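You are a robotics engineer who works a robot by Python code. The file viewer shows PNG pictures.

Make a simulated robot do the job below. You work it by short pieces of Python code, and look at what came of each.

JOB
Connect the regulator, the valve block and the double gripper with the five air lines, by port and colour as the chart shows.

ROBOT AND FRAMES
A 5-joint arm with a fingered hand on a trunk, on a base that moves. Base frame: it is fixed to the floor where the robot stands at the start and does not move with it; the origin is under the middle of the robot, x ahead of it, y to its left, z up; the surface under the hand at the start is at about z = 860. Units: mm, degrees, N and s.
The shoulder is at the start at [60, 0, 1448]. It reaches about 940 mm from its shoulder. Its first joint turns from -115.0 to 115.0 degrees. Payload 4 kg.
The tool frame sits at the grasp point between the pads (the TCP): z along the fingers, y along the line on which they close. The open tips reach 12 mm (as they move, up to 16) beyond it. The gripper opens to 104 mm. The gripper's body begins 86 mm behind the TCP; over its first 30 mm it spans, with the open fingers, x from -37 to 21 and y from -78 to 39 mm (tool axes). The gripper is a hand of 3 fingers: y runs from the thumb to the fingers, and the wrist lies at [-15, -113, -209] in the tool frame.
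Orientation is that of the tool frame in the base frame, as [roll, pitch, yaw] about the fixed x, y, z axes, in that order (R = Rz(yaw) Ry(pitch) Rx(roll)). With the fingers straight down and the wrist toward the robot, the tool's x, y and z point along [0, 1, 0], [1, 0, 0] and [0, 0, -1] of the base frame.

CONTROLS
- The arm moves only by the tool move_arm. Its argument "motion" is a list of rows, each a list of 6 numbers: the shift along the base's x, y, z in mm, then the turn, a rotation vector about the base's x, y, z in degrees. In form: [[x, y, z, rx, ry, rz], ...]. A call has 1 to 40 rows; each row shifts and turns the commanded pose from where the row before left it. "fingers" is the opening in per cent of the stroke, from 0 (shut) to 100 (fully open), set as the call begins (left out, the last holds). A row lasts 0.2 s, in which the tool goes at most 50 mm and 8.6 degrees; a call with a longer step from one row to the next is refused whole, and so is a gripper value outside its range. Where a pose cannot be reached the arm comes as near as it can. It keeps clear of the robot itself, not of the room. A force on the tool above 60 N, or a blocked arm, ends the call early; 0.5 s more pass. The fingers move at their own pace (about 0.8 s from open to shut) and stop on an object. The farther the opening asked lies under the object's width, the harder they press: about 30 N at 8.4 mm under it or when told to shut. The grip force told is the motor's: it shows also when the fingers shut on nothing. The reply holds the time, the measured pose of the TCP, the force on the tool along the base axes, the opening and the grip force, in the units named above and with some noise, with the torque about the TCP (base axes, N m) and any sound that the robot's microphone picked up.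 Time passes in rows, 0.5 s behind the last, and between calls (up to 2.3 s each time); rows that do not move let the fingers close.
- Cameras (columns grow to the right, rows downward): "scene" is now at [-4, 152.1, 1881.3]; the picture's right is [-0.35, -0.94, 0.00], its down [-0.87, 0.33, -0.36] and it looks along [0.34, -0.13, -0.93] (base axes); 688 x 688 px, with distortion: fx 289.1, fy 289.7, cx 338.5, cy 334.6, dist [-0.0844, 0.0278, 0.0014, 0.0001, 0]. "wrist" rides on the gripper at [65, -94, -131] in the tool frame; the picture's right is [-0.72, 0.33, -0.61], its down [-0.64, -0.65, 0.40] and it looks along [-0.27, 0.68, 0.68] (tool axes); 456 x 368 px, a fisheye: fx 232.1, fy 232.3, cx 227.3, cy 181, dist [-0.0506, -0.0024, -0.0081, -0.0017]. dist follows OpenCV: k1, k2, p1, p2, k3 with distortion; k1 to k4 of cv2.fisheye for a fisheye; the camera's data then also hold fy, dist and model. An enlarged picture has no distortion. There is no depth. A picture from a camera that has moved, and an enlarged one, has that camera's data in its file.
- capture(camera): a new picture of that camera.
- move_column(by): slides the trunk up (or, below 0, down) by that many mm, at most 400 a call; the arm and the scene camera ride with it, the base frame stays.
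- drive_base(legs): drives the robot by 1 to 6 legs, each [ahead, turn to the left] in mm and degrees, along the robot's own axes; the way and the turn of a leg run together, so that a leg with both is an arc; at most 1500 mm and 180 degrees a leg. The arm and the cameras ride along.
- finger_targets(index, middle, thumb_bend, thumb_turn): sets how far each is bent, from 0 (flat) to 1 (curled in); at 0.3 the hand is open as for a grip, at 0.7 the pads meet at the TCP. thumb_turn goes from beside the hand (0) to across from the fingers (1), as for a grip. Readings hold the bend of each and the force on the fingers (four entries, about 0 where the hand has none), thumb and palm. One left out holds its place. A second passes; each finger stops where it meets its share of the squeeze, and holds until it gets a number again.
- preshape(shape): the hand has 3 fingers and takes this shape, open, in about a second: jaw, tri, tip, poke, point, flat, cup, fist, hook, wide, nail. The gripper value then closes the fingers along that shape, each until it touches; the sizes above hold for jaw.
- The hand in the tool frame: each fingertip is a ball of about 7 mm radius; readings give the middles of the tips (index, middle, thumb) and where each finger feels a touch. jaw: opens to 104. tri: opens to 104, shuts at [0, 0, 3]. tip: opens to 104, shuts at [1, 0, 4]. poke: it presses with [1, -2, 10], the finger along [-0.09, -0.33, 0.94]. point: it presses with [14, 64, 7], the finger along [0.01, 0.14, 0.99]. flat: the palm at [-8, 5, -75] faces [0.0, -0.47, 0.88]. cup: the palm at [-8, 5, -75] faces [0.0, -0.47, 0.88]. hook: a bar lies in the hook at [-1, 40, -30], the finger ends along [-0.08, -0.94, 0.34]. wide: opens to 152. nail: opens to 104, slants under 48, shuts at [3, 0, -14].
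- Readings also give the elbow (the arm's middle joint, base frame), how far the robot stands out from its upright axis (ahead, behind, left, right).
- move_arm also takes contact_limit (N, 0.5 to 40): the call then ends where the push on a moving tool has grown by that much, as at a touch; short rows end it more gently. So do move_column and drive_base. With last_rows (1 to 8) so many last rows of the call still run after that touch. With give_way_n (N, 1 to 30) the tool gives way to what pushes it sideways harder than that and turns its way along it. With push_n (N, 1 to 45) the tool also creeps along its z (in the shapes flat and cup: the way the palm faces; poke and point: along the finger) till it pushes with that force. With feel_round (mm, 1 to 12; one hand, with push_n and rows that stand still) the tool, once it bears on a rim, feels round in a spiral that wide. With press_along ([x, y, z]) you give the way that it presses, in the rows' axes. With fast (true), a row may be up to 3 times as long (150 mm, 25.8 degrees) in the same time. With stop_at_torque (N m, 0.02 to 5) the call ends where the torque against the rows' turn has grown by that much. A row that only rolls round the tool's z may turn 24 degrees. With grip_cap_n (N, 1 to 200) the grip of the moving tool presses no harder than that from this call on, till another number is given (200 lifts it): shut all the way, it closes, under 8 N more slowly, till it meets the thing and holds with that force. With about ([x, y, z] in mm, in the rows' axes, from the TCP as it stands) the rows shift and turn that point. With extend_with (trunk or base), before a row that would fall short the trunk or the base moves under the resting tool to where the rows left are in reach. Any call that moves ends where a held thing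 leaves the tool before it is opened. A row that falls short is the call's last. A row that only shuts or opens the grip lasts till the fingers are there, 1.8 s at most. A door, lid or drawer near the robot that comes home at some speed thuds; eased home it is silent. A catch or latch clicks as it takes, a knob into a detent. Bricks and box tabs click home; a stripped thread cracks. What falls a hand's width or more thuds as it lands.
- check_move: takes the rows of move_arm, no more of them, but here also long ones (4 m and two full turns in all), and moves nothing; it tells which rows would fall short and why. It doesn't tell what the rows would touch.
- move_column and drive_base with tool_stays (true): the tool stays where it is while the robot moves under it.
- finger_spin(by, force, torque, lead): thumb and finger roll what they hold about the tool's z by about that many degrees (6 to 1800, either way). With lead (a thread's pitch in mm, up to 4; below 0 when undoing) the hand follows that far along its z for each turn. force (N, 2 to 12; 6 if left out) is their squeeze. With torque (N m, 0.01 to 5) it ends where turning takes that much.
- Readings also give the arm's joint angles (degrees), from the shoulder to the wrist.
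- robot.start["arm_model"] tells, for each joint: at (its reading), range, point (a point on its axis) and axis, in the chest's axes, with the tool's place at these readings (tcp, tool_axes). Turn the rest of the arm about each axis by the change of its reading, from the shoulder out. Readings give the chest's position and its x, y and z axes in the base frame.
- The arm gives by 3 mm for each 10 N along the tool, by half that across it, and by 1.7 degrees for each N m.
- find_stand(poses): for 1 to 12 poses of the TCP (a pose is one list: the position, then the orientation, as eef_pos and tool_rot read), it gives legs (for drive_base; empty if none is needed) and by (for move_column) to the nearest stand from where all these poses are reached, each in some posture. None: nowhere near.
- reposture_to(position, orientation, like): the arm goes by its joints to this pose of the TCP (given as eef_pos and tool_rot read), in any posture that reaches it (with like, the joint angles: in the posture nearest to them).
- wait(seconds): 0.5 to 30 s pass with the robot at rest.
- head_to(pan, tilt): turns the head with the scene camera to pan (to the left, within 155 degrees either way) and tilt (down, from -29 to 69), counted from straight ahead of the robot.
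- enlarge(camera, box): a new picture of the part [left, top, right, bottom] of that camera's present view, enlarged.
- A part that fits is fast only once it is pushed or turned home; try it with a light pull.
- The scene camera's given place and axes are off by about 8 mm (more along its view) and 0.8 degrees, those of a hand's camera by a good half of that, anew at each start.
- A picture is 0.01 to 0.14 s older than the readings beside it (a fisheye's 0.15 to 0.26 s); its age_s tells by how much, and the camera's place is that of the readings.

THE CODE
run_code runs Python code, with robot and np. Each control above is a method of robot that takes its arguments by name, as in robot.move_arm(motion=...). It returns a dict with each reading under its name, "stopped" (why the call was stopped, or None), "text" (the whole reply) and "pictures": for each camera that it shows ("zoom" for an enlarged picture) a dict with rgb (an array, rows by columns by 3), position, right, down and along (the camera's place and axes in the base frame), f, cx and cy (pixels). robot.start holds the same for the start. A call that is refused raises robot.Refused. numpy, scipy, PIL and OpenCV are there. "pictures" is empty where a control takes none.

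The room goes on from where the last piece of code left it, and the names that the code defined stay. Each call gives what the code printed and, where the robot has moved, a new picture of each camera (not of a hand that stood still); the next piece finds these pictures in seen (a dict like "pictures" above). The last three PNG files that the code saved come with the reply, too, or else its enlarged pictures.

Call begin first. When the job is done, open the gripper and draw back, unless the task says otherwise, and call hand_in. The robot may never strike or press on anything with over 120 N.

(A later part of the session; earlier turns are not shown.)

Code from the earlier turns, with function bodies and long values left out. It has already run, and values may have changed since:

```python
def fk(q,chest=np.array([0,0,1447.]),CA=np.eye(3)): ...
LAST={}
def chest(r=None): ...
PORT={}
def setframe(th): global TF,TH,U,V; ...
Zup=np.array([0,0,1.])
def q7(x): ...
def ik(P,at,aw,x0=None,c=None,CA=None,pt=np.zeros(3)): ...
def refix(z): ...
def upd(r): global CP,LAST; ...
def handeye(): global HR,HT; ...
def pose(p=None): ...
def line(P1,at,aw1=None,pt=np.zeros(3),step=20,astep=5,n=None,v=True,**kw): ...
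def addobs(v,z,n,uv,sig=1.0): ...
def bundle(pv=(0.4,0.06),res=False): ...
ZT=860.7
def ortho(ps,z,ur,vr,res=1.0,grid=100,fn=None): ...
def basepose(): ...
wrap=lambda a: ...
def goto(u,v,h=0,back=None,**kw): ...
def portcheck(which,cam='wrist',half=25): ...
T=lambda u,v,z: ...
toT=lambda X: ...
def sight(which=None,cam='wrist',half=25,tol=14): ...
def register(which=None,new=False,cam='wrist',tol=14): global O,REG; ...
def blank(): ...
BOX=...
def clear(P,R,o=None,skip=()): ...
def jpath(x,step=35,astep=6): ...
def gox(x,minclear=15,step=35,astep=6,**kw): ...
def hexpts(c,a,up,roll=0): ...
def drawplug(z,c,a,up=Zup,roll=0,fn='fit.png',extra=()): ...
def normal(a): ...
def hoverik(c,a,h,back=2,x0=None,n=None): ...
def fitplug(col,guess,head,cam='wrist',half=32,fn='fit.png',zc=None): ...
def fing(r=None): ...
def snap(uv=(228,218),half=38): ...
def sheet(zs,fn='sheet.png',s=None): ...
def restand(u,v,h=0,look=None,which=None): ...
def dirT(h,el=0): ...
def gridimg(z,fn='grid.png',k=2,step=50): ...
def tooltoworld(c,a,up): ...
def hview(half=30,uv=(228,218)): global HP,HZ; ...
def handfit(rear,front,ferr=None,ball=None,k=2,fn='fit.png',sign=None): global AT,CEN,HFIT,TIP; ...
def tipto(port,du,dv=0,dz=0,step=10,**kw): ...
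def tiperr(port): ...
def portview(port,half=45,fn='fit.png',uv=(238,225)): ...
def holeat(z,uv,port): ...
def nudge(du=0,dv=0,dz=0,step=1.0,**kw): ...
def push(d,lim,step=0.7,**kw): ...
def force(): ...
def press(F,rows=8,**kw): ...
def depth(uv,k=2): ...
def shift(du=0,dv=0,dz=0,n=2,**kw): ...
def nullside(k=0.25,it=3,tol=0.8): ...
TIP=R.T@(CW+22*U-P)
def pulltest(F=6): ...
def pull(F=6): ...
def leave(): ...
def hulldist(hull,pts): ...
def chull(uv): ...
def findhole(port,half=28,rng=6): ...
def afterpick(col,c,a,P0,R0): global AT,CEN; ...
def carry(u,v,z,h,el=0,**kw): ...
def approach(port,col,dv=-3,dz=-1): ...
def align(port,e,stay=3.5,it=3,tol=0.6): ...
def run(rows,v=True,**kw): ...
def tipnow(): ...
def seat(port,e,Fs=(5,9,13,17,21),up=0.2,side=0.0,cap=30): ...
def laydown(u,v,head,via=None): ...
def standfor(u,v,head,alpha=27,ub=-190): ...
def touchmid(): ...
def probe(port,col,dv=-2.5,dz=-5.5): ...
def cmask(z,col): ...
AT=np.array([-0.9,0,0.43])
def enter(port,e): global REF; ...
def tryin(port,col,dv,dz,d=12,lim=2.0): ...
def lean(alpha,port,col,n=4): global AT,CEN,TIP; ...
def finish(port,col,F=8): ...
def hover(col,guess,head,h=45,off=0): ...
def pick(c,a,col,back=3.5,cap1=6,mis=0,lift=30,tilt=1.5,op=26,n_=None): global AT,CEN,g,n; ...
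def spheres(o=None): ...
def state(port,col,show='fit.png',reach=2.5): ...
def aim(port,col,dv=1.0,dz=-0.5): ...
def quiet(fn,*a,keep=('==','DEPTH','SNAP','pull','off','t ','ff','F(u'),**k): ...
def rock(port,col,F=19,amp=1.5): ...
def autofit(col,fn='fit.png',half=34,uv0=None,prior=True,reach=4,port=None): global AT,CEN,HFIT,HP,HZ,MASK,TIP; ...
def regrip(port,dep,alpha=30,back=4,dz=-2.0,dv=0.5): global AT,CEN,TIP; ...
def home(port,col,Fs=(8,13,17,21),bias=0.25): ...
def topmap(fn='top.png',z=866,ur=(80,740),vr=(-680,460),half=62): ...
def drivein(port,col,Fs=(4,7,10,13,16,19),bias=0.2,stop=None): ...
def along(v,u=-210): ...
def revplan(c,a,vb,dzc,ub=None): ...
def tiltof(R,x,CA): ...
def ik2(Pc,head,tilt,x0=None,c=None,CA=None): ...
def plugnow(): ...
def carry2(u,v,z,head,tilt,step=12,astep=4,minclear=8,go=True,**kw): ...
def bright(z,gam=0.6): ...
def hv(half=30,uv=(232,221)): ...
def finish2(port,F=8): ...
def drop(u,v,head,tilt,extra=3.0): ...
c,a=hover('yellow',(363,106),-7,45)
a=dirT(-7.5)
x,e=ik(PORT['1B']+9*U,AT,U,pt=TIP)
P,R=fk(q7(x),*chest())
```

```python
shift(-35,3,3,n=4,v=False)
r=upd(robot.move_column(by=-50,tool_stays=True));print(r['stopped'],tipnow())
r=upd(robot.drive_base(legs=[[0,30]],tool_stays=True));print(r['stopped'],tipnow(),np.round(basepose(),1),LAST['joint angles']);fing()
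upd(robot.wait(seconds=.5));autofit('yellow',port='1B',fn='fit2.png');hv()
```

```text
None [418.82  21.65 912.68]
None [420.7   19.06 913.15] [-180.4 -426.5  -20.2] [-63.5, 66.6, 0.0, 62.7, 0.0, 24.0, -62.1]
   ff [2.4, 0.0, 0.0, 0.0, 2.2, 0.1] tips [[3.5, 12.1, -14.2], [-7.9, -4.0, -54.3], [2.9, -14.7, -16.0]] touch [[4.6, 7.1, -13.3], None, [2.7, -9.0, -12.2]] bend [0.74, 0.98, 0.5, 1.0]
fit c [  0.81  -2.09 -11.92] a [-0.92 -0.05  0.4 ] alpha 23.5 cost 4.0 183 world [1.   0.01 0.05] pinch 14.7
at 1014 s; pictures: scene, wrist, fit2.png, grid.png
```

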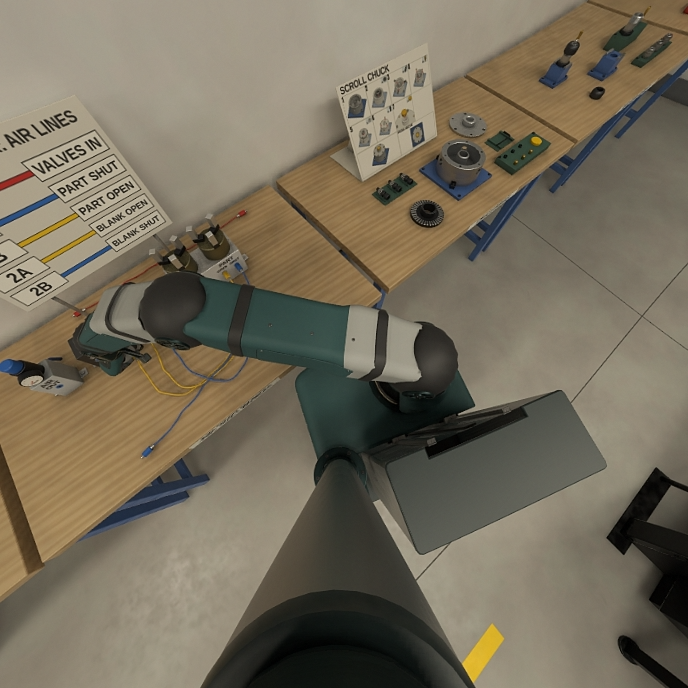

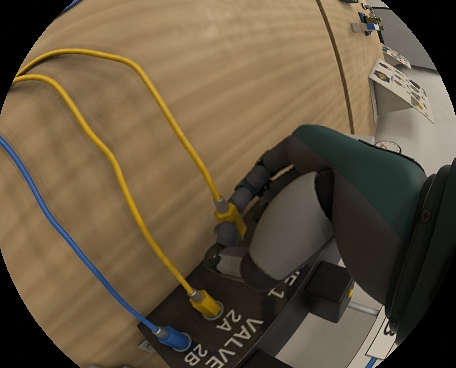

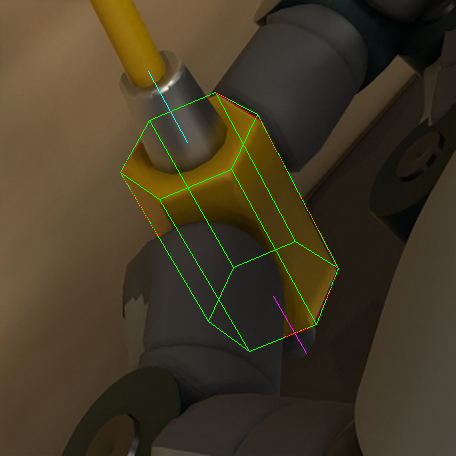

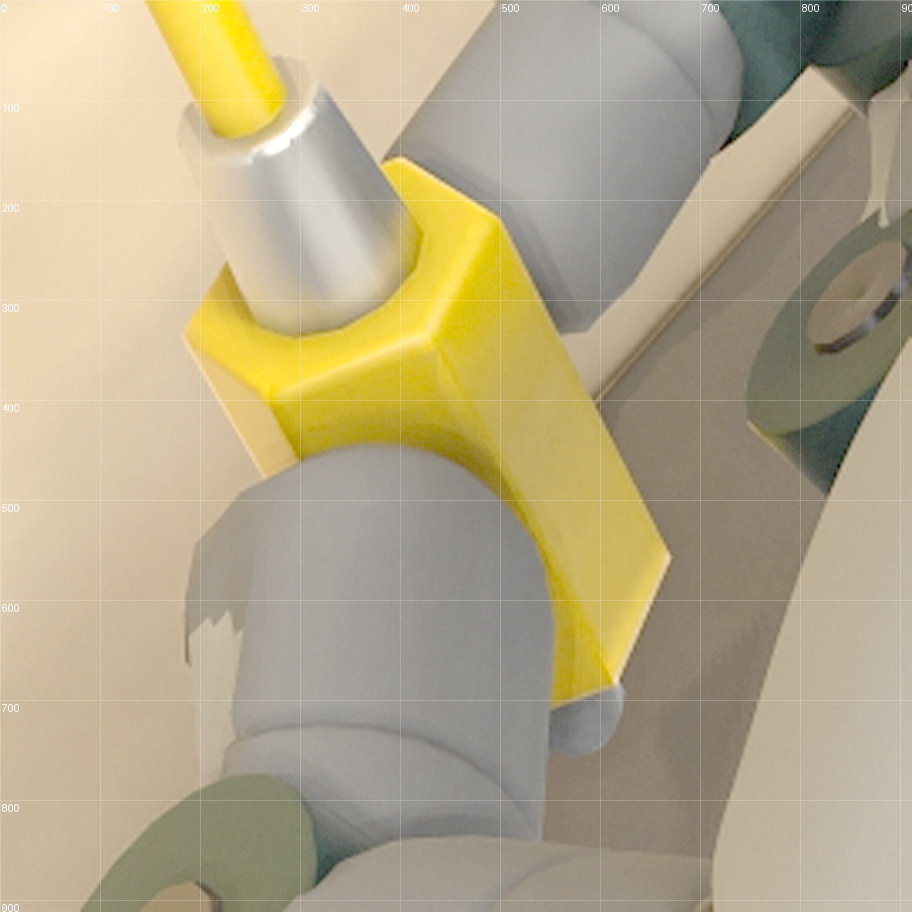

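```python
handfit({0:(403,155),1:(500,217),2:(430,341),3:(270,397),4:(183,337)},{1:(671,556),2:(615,684)},ferr=(248,110),fn=None)
x,e=ik(PORT['1B']+9*U,AT,U,pt=TIP);P,R=fk(q7(x),*chest());print('seated q',x,round(e,2),'clear',clear(P,R,10),clear(P,R,10,skip=('valve',)))
tipto('1B',-7,1,-1,step=5,v=False,contact_limit=2);upd(robot.wait(seconds=.5))
e,I,b=findhole('1B',rng=7);I.save('fit.png');hv()
```

```text
centre [  0.42  -1.57 -11.15] axis [-0.91 -0.04  0.42] tip [-19.57  -2.38  -1.98] res [ 0.9  1.  -1.8 -1.3  0.6 -0.9 -0.7  1.8  0.3 -1.5 -0.3  0.3  0.3 -0.3  0.8  0.8 -0.9  0.  -0. ] sd [0.4  0.56 0.69] [0.53 0.54]
world axis [1.   0.02 0.02] tip T [421.44  19.23 912.92]
seated q [-60.98  75.72  43.29  36.79 -63.73] 0.0 clear (2.1, 'valve', 6) (9.6, 'p2A', 9)
hole-model [-0.2 -0.6] score 18.8 hole-tip [ 6.93 -1.7   0.2 ]
at 1017 s; pictures: scene, wrist, fit.png, grid.png
```

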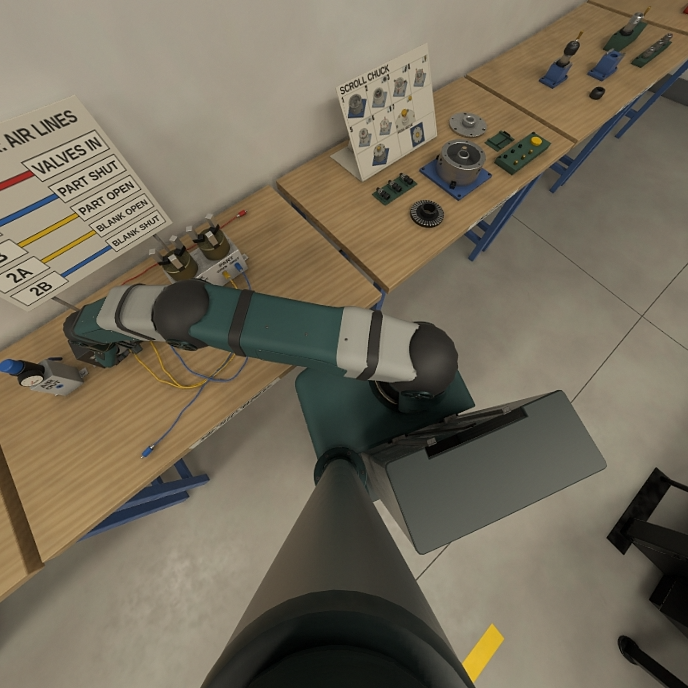

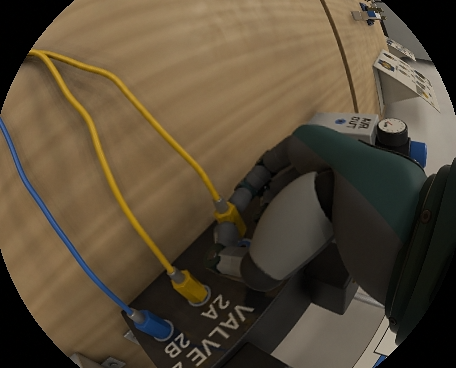

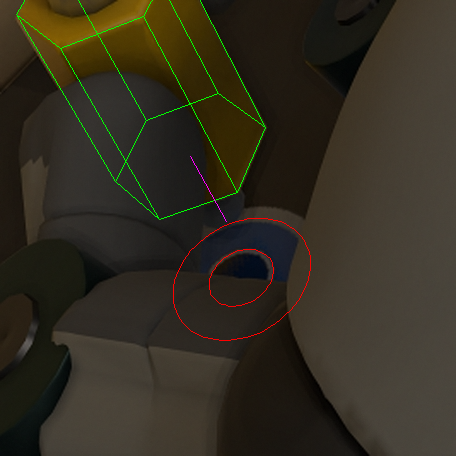

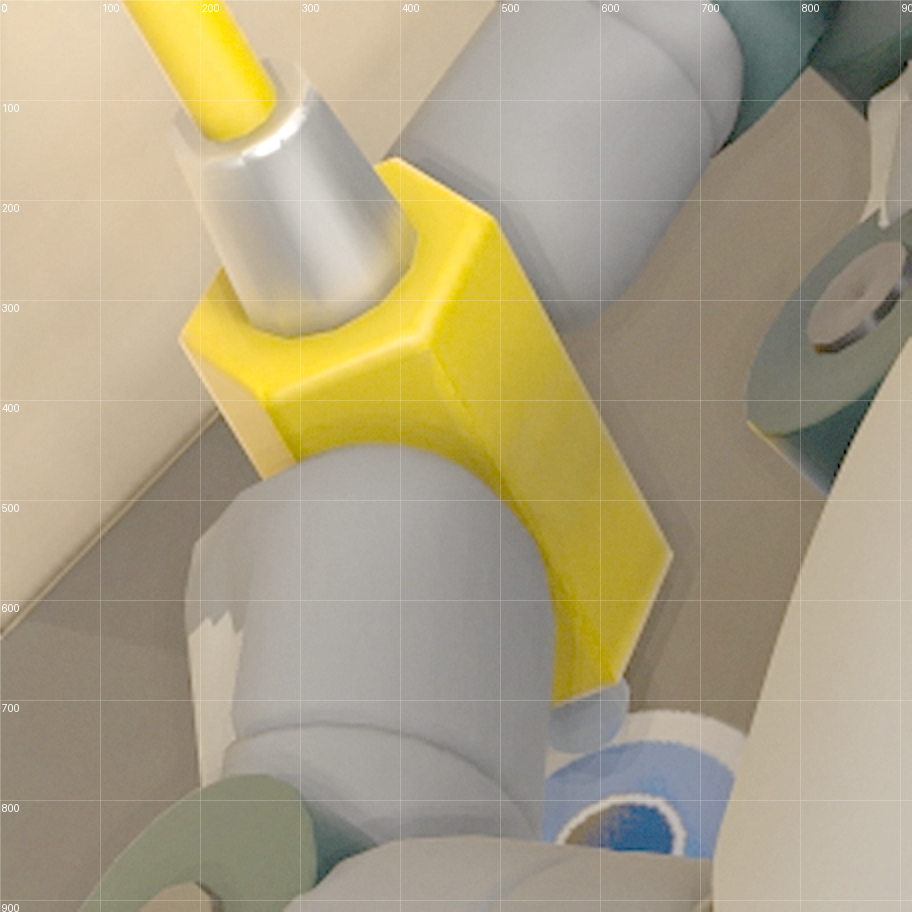

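```python
shift(0,-1.7,0.3,n=2,v=False)
r=push(14,2.0,step=0.7,v=False);force();hv();print(tipnow())
```

```text
t 1021.0 T [442.05  14.95 899.62] F [-0.77 -0.93 -0.1 ] open 11.4 grip 3.5 STOP stopped in row 16: the force on the tool changed by as much as was ask
F(u,v,z) [-1.38 -0.61  0.05] ff [2.6, 0.0, 0.0, 0.0, 3.6, 0.0]
[459.22  17.5  909.72]
at 1022 s; pictures: scene, wrist, grid.png
```

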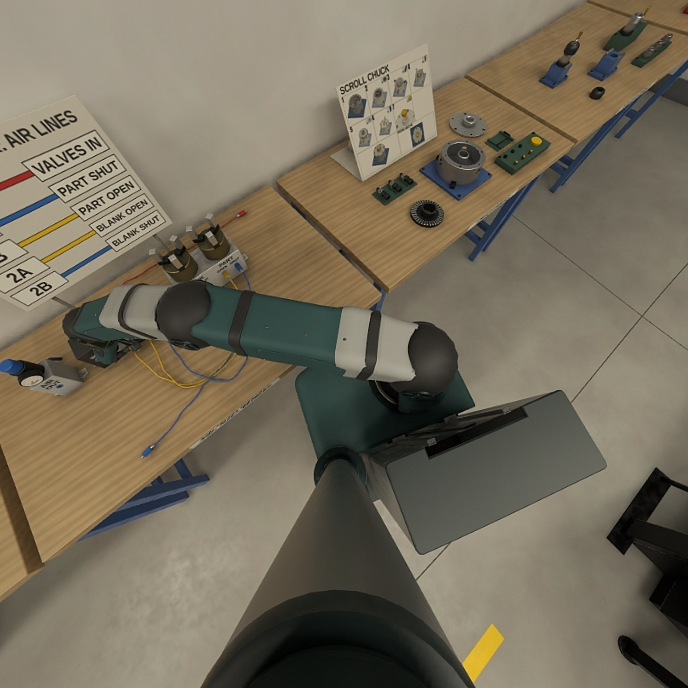

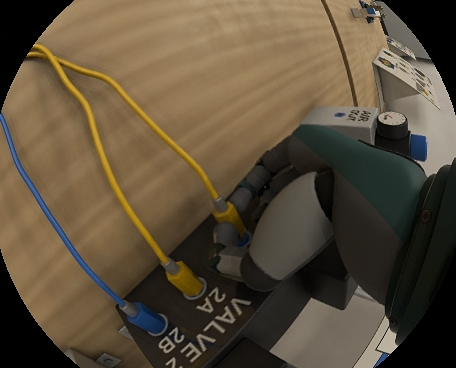

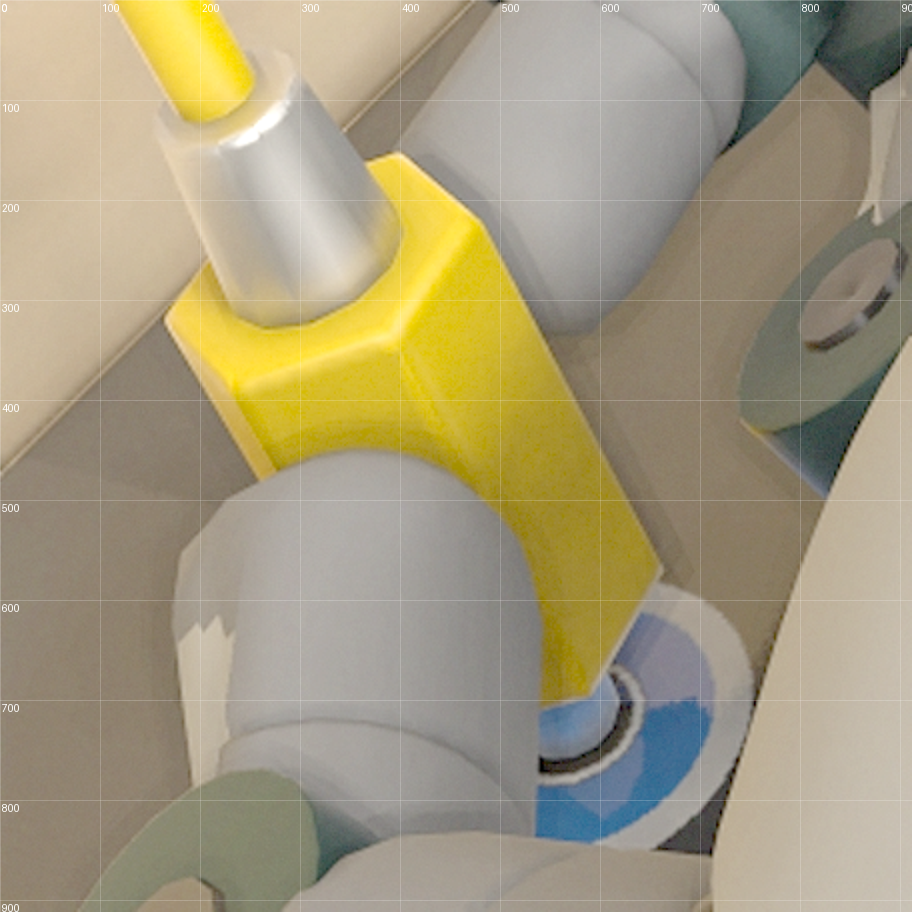

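```python
handfit({0:(402,151),1:(482,220),2:(395,342),3:(233,388),4:(166,318)},{1:(663,571),2:(590,695)},ferr=(223,94))
depth((569,720))
ax=(pose()[1]@AT)@TF
shift(0,np.clip(25*ax[1],-2,2),np.clip(25*ax[2],-2.5,2.5),n=2,v=False);force();hv()
```

```text
centre [  1.35  -2.29 -11.53] axis [-0.92 -0.06  0.39] tip [-18.84  -3.65  -2.9 ] res [ 0.7  0.5 -1.7 -1.7 -0.4 -1.5 -0.5  0.7  0.  -1.  -0.  -0.1  0.   0.2  2.1  2.8 -2.3 -0.   0.1] sd [0.38 0.54 0.67] [0.56 0.55]
world axis [ 1.   -0.02  0.04] tip T [457.95  16.3  910.36]
stem depth 2.4 miss [ 0.   -0.18 -0.09] hole T [455.5   16.16 910.19]
F(u,v,z) [-1.42 -0.5  -0.44] ff [2.5, 0.1, 0.1, 0.0, 3.6, 0.0]
at 1024 s; pictures: scene, wrist, fit.png, grid.png
```

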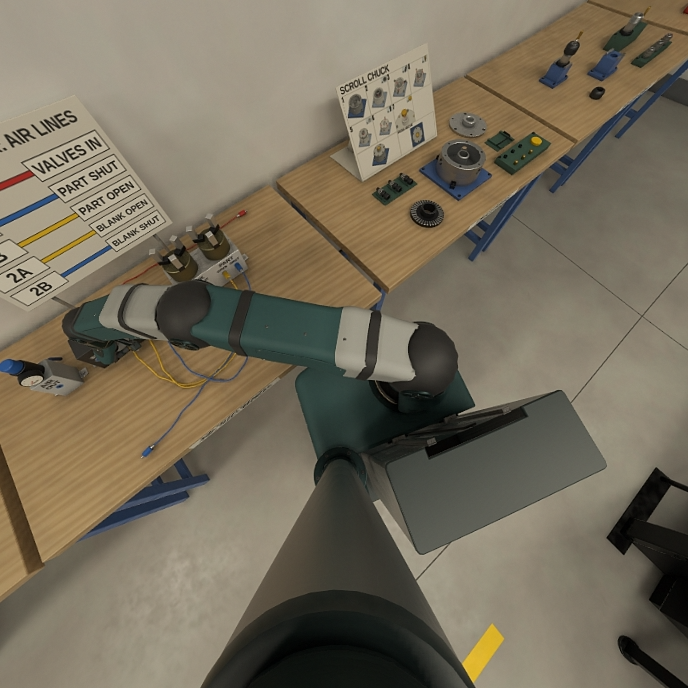

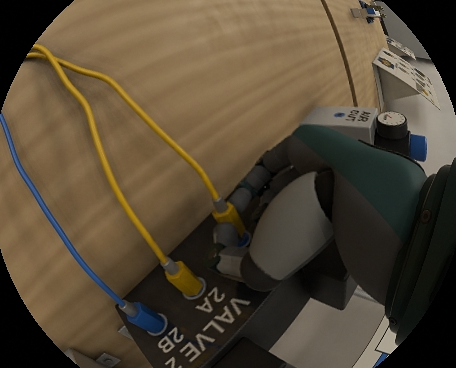

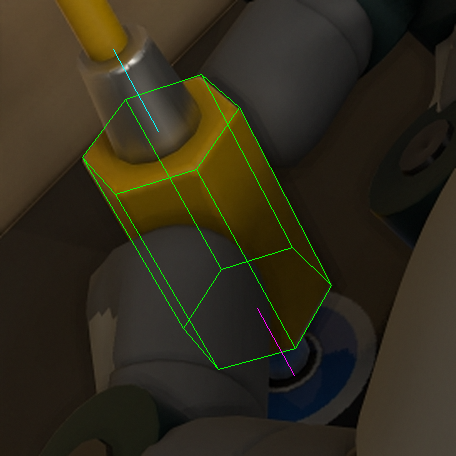

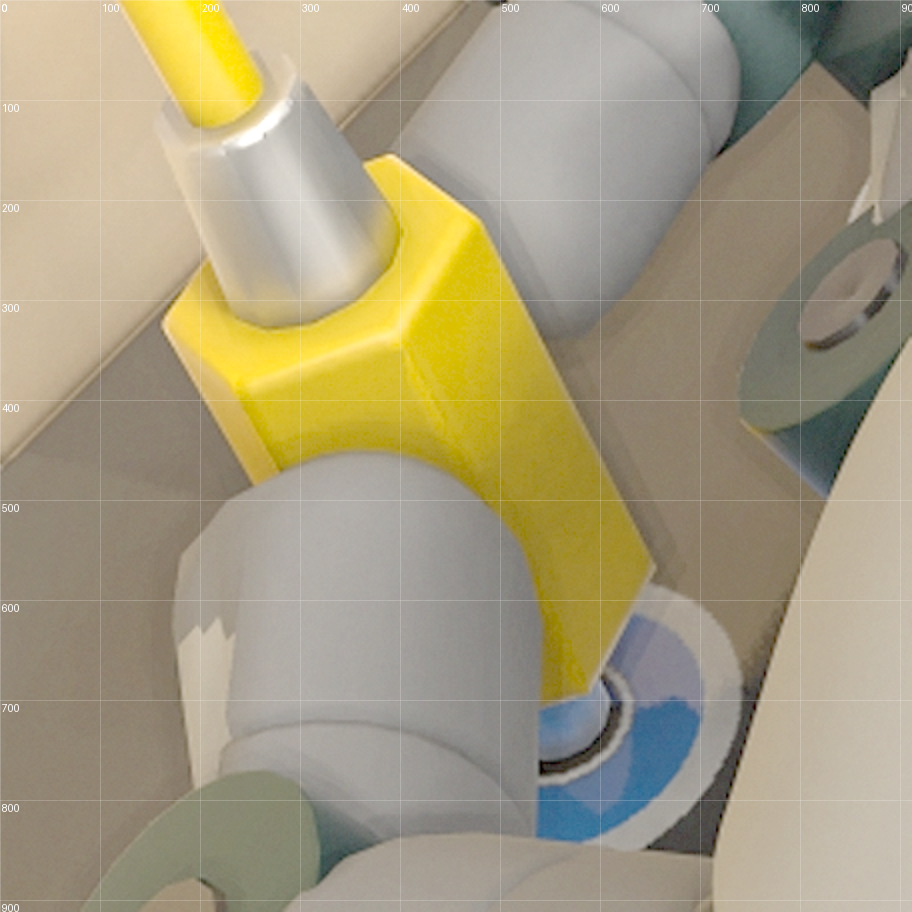

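```python
ok=home('1B','yellow',Fs=(4,7),bias=0.15);hv()
```

```text
== F 4 f [-4.18 -0.09 -1.9 ] tip [460.19  16.17 911.29] ff [15.4, 0.0, 0.0, 0.0, 15.8]
== F 7 f [-5.22 -1.26 -1.5 ] tip [462.35  16.09 911.42] ff [20.0, 0.0, 0.0, 0.1, 20.9]
at 1028 s; pictures: scene, wrist, grid.png
```

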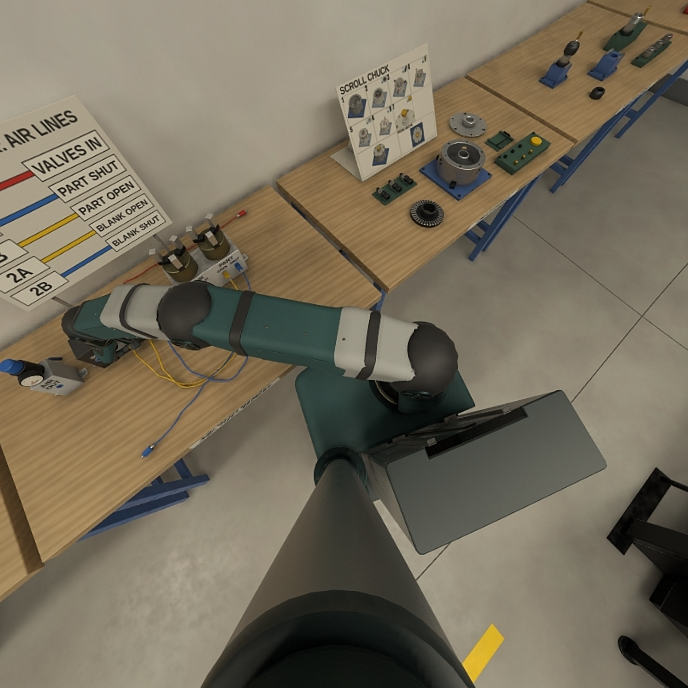

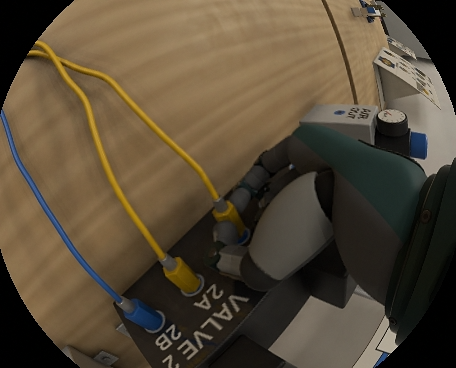

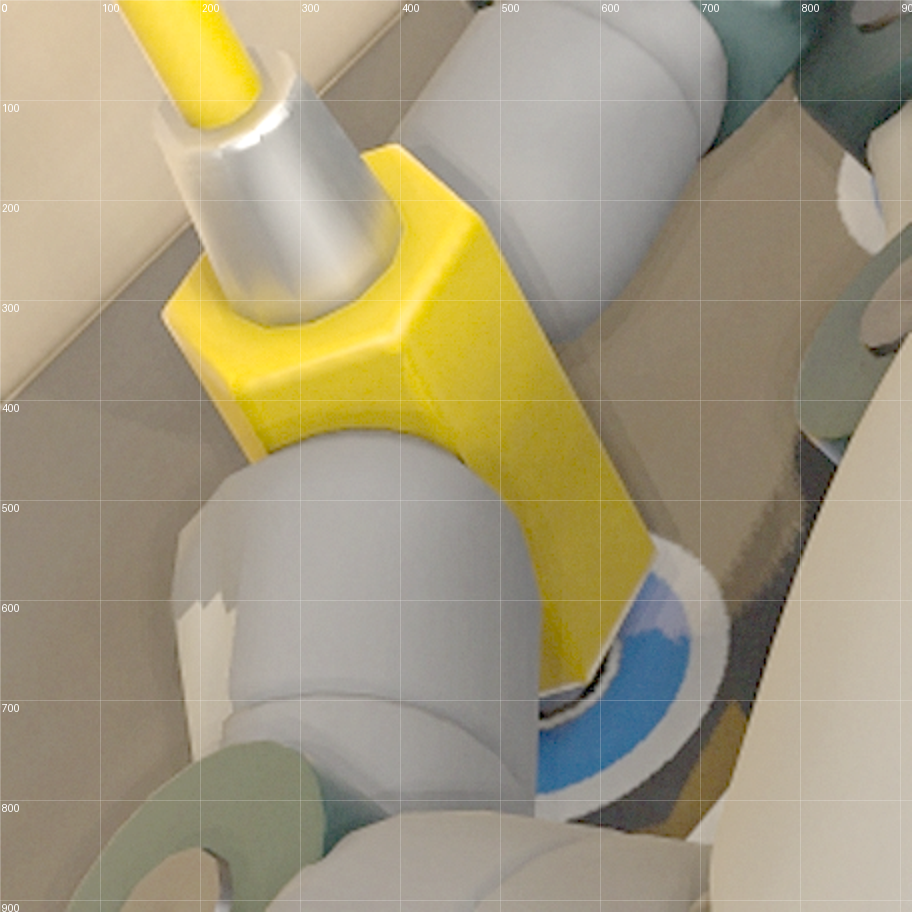

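```python
ok=home('1B','yellow',Fs=(10,13,16,19),bias=0.15);hv()
if ok: finish2('1B')
```

```text
== F 10 f [-9.46 -0.81 -3.7 ] tip [462.85  15.54 911.43] ff [27.9, 0.0, 0.0, 0.0, 29.1]
== F 13 f [-12.93   0.14  -4.4 ] tip [464.81  14.7  911.63] ff [27.7, 0.1, 0.0, 0.0, 29.8]
t 1033.1 T [451.95  13.76 901.73] F [-13.04   0.49  -5.  ] open 6.8 grip 29.6  heard: snap
== F 16 f [-13.04   0.49  -5.  ] tip [468.81  15.16 912.27] ff [27.4, 3.3, 0.0, 0.0, 31.3]
SNAP
F(u,v,z) [ 1.16 -2.74 -4.03] ff [26.3, 0.1, 0.1, 0.1, 32.8, 0.0]
F(u,v,z) [ 1.8   0.45 -2.39] ff [26.8, 0.0, 0.1, 0.0, 31.1, 0.1]
F(u,v,z) [-1.54 -0.08 -0.43] ff [23.3, 0.0, 0.0, 0.1, 25.1, 0.0]
pull [ 7.43 -0.91 -1.5 ] [22.5, 0.1, 0.0, 0.0, 28.1] moved [-1.53  1.07 -0.19]
F(u,v,z) [ 0.06  0.1  -0.06] ff [0.0, 0.0, 0.1, 0.0, 0.0, 0.1]
at 1047 s; pictures: scene, wrist, grid.png, fit.png
```

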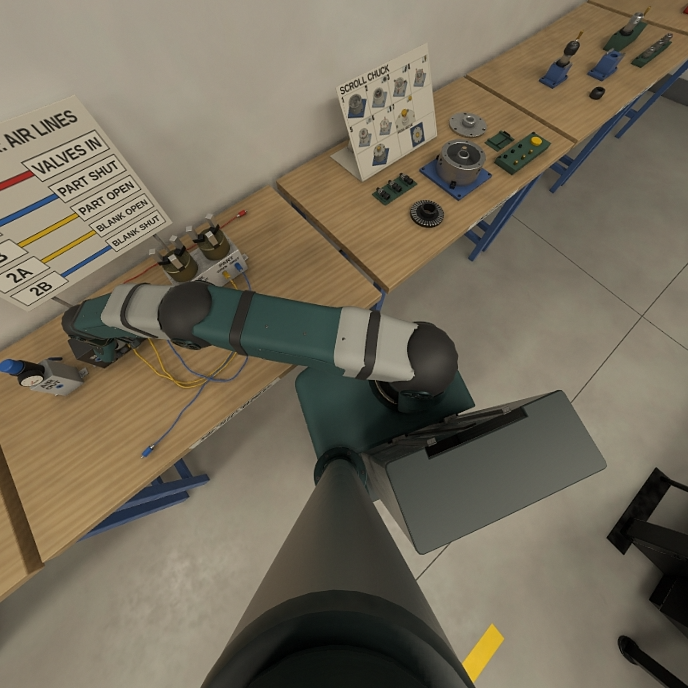

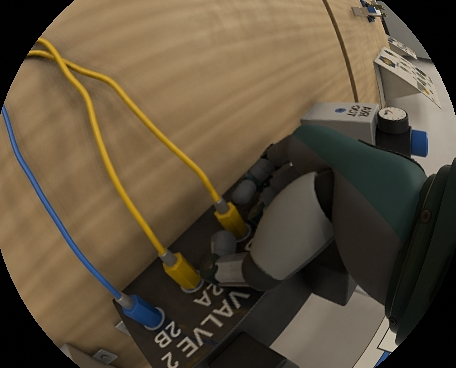

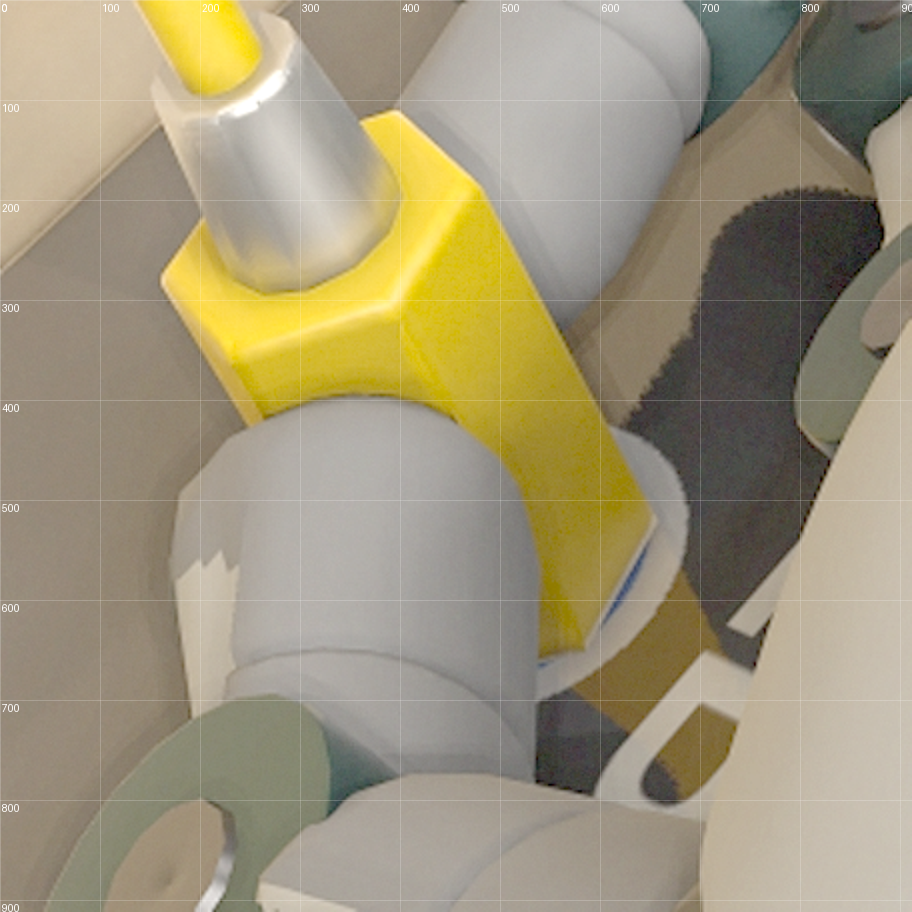

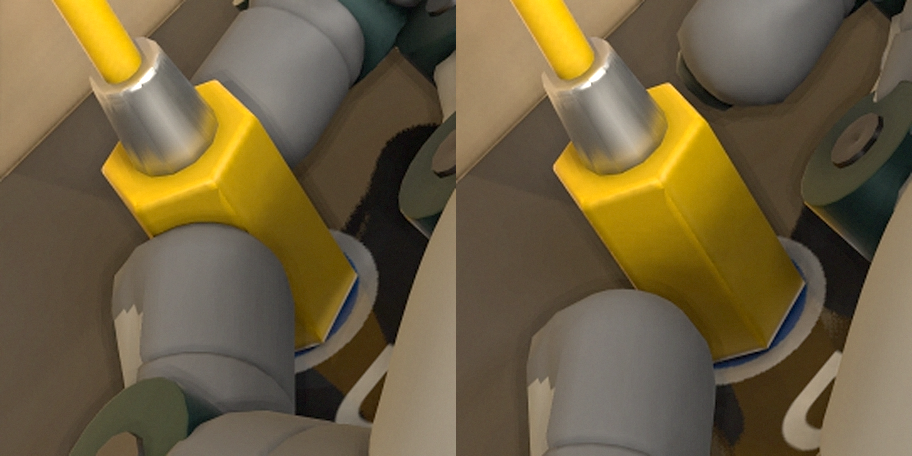

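```python
leave();BOX['p1B']=(422,457,9,25,903,919)
P,R=pose();line(P-70*U+20*Zup,AT,None,step=20,v=False)
r=upd(robot.move_column(by=float(1440-chest()[0][2])))
gox([-60,58,120,-35,0],v=False);print(toT(pose()[0]))
u0,v0,h0=basepose();want=np.degrees(np.arctan2(v0-40,u0+245));print(want,h0)
r=upd(robot.drive_base(legs=[[0,float(want-h0)]]));print(r['stopped'],np.round(basepose(),1))
gox([-80,58,120,-35,0],v=False)
r=upd(robot.drive_base(legs=[[-float(np.hypot(v0-40,u0+245)),0]]));print(r['stopped'],np.round(basepose(),1))
gox([-78,62,105,-35,0],v=False);upd(robot.wait(seconds=.5))
register(['AIR','IN','1A'],new=True,tol=22);print(np.round(basepose(),1))
gox([-48,58,112,-35,0],v=False);topmap()
```

```text
t 1050.4 T [ 382.76   26.37 1003.36] F [ 0.32  0.02 -0.2 ] open 27.6 grip 0.1 
[ 225.8  -133.97 1024.18]
-82.19097541721669 -20.195545852468967
None [-181.  -426.4  -82.2]
None [-244.    42.7  -82.4]
before [('AIR', [1.0, -2.5]), ('IN', [-0.4, -2.6]), ('1A', [-1.0, -2.6])]
shift [-1.97 -1.83 -0.01] res [0.15 0.06 0.06]
[-241.7   44.1  -82.4]
at 1069 s; pictures: scene, wrist, top.png
```

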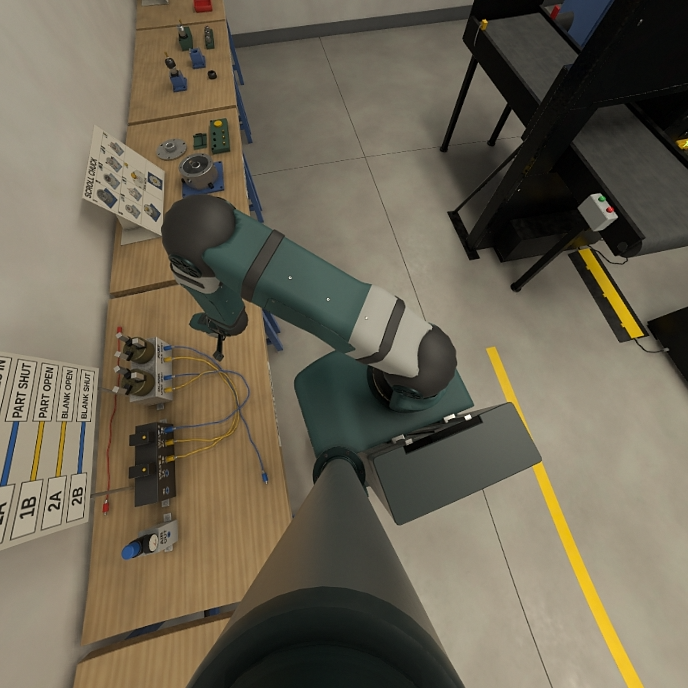

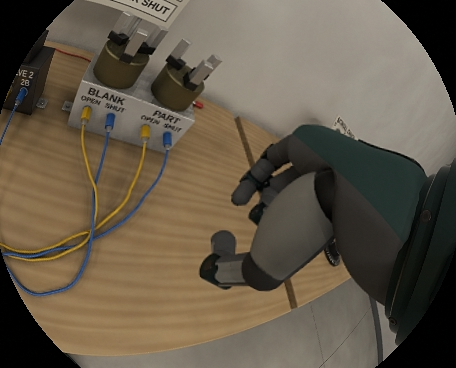

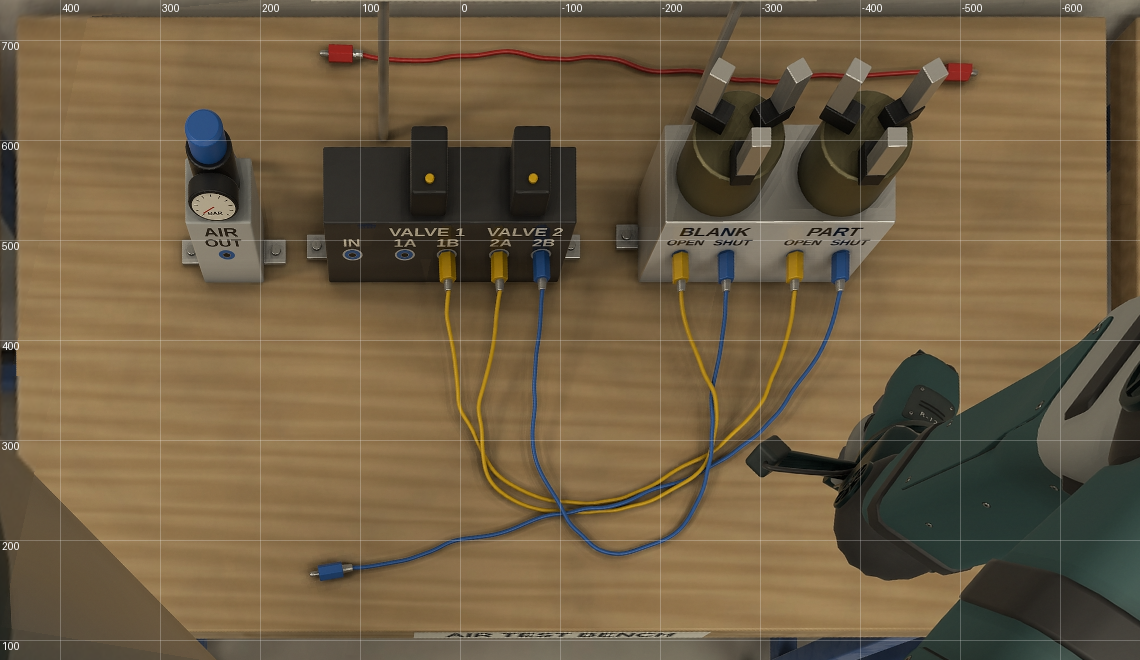

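```python
gox([-95,62,112,-35,0],v=False)
c,a=hover('blue',(168,131),100,40,off=22)
```

```text
blue u,v,head [166.3  129.83  97.98] rms 0.39
alpha 6.9 clear (225.9, 'p1B', 5)
at 1074 s; pictures: scene, wrist, fit.png
```

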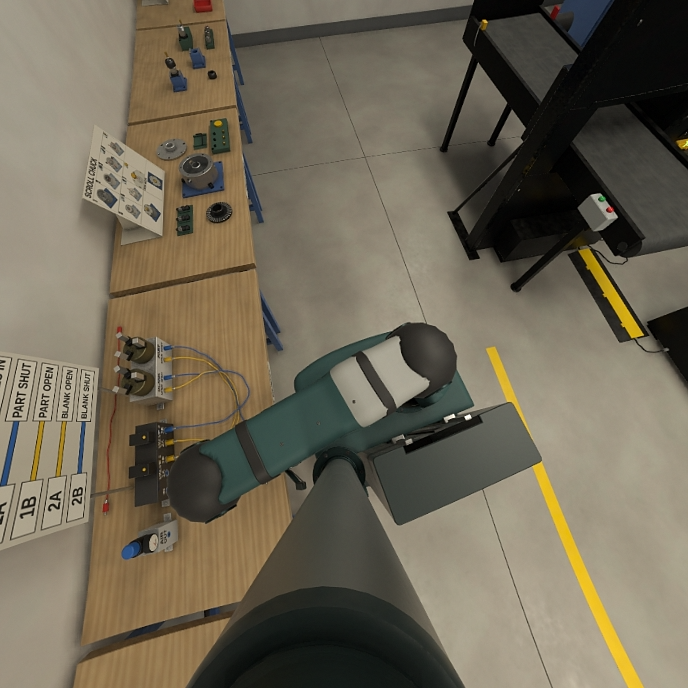

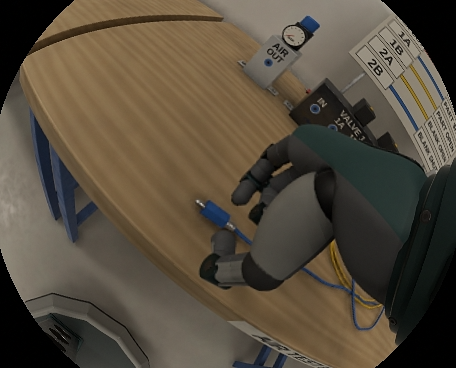

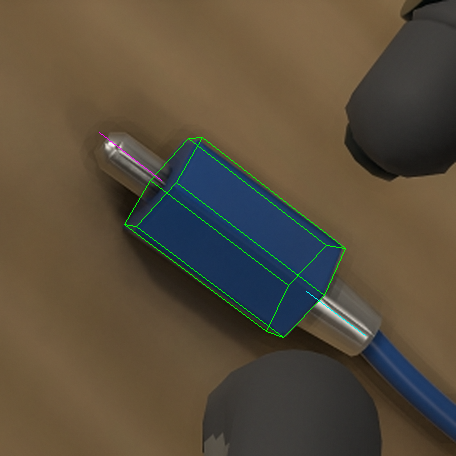

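```python
ok=pick(c,a,'blue',back=2.5,tilt=1)
print(plugnow())
if ok:
    carry2(130,105,ZT+45,110,20)
    carry2(118,55,ZT+45,80,5)
    carry2(160,55,ZT+40,20,0);fing()
    carry2(210,55,ZT+36,-25,-8);fing()
    print(plugnow());topmap()
```

```text
ff [0.0, 0.0, 0.0, 0.0, 3.8, 0.0] tips [[1.7, 19.7, -14.5], [-8.5, -4.0, -47.9], [1.0, -21.8, -14.6]] touch [None, None, [-1.8, -23.6, -8.2]] bend [0.71, 0.93, 0.5, 1.0]
err [-0.24 -1.6   0.79] axis [ 0.99 -0.01  0.12]
   ff [6.5, 0.0, 0.0, 0.0, 7.7, 0.1] tips [[3.4, 12.2, -14.0], [-9.3, -3.3, -57.9], [3.6, -13.0, -15.4]] touch [[2.8, 7.8, -13.7], None, [3.7, -8.3, -13.0]] bend [0.74, 1.0, 0.5, 1.0]
   ff [5.0, 0.0, 0.0, 0.0, 4.7, 0.0] tips [[2.7, 12.2, -12.7], [-9.3, -3.3, -57.9], [3.6, -13.0, -15.4]] touch [[3.4, 7.5, -15.3], None, [3.3, -9.0, -12.7]] bend [0.74, 1.0, 0.5, 1.0]
fit c [  4.88  -0.58 -13.14] a [ 0.99 -0.05  0.12] alpha 7.1 cost 3.7 208 world [-0.18  0.98 -0.01] pinch 14.1
(array([165.39, 129.29, 895.73]), np.float64(100.49599657767253), np.float64(-0.31762629375910856), np.float64(38.40817307161891))
x [-97.7  76.1 110.9 -27.    0.1] el -5.9 clear (29.7, 'table', 0) open (32.7, 'table', 0)
x [-89.1  75.4 107.7  -8.1  22.9] el -2.5 clear (30.4, 'table', 3) open (25.8, 'table', 3)
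x [-88.2  76.7 102.2   1.1  82.3] el -4.0 clear (22.9, 'table', 3) open (17.7, 'table', 3)
   ff [5.4, 0.0, 0.1, 0.0, 5.3, 0.0] tips [[3.3, 10.8, -14.4], [-9.3, -3.3, -57.9], [2.1, -14.2, -14.9]] touch [[3.4, 6.2, -14.5], None, [1.7, -9.5, -13.3]] bend [0.74, 1.0, 0.5, 1.0]
x [-90.2  79.3  89.2  19.5 128.8] el -10.7 clear (20.7, 'table', 3) open (17.1, 'table', 3)
   ff [5.3, 0.0, 0.0, 0.0, 5.2, 0.1] tips [[2.8, 10.7, -13.4], [-9.3, -3.3, -57.9], [2.1, -14.2, -14.9]] touch [[2.8, 6.9, -15.6], None, [2.5, -8.3, -13.5]] bend [0.74, 1.0, 0.5, 1.0]
(array([210.67,  56.74, 895.76]), np.float64(-24.97979990315334), np.float64(-10.873823903992598), np.float64(-8.210104482346168))
at 1095 s; pictures: scene, wrist, fit2.png, top.png
```

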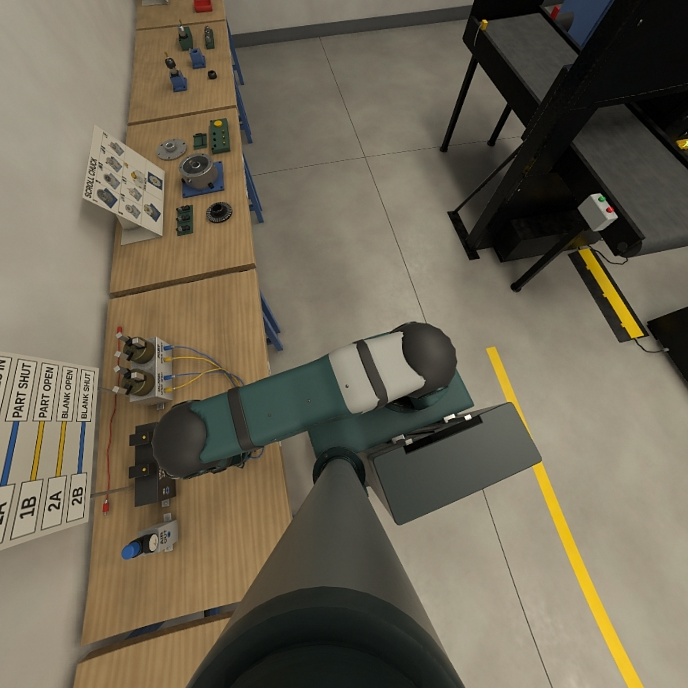

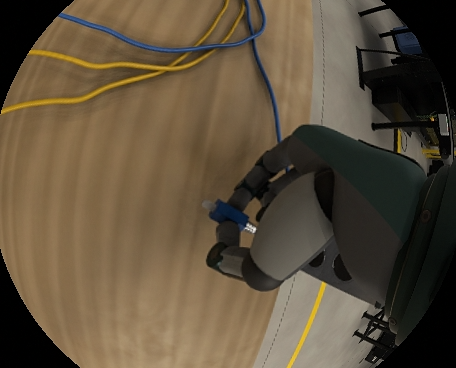

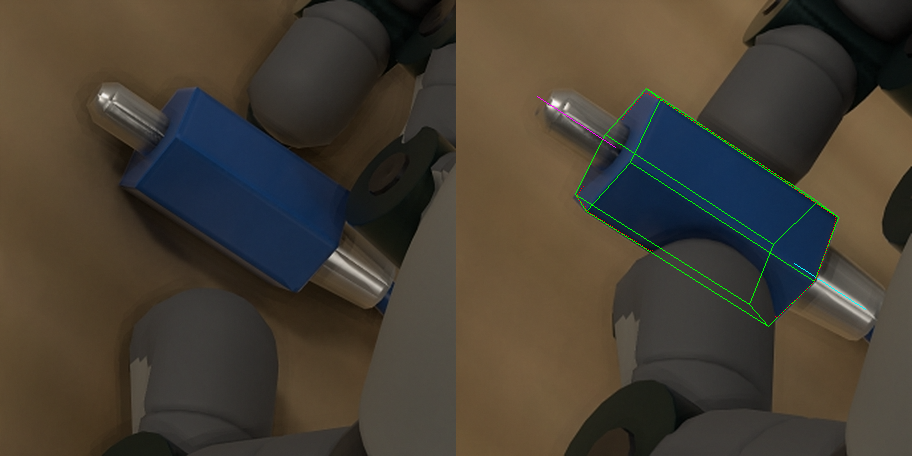

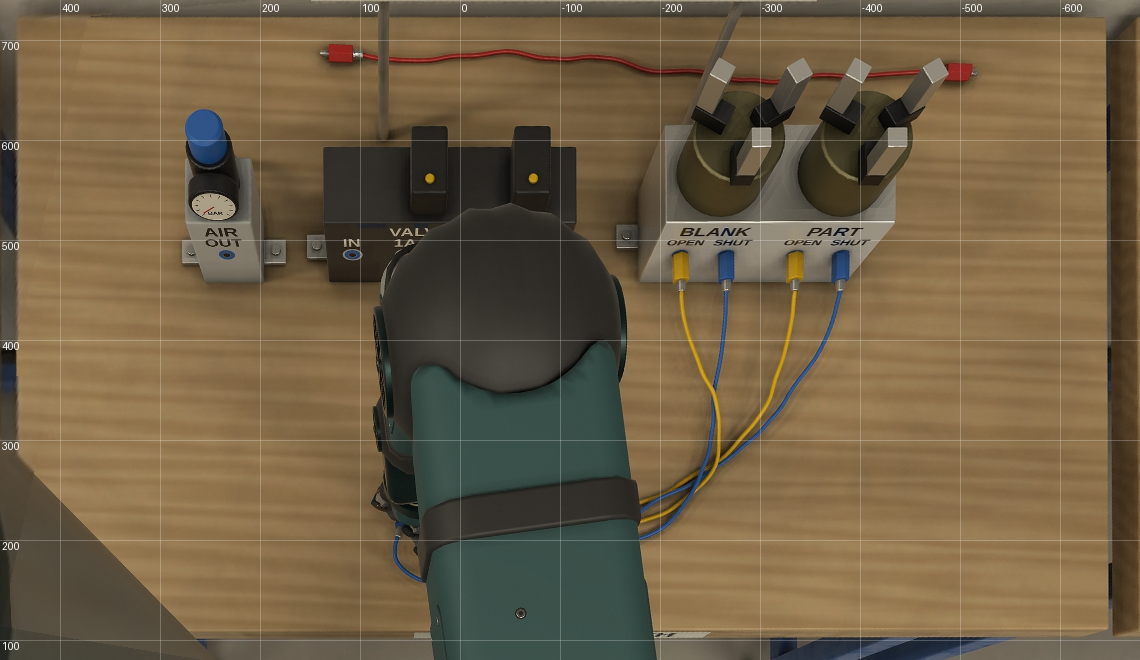

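```python
carry2(232,25,ZT+34,-50,-14)
carry2(236,5,ZT+32,-62,-20)
upd(robot.wait(seconds=.5));autofit('blue',fn='fit2.png');print(plugnow(),LAST['joint angles'])
drop(236,2,-62,-22,extra=3)
run([[0,0,10,0,0,0]]*4,v=False);upd(robot.wait(seconds=.5))
topmap()
```

```text
x [-87.8  82.4  79.2  32.4 150.3] el -12.1 clear (21.2, 'table', 3) open (19.6, 'table', 0)
x [-86.   85.7  71.   43.3 159.4] el -12.7 clear (22.3, 'table', 0) open (19.6, 'table', 0)
fit c [  4.82  -1.18 -13.89] a [ 0.99 -0.13  0.06] alpha 3.6 cost 4.6 159 world [ 0.51 -0.85 -0.14] pinch 15.1
(array([237.25,   5.66, 892.21]), np.float64(-58.98100243575954), np.float64(-7.864240551067908), np.float64(-19.809566029306154)) [-85.9, 85.9, 0.0, 70.9, 0.0, 43.0, 159.5]
centre height 15.6 (113.2, 'p2A', 18)
x [-85.8  88.4  66.7  46.9 162.2] el -8.0 clear (13.4, 'table', 0) open (11.0, 'table', 0)
x [-85.8  89.8  65.1  47.1 162.3] el -8.0 clear (5.4, 'table', 0) open (3.0, 'table', 0)
   ff [5.4, 0.0, 0.0, 0.0, 5.3, 0.0] tips [[2.8, 10.7, -13.4], [-9.3, -3.3, -57.9], [2.3, -14.0, -16.1]] touch [[3.0, 7.7, -15.0], None, [1.6, -7.9, -13.5]] bend [0.74, 1.0, 0.5, 1.0]
   ff [0.0, 0.0, 0.0, 0.0, 0.0, 0.0] tips [[2.5, 20.7, -13.6], [-9.4, -2.9, -46.7], [1.7, -21.0, -15.4]] touch None bend [0.71, 0.93, 0.5, 1.0]
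at 1106 s; pictures: scene, wrist, fit2.png, top.png
```

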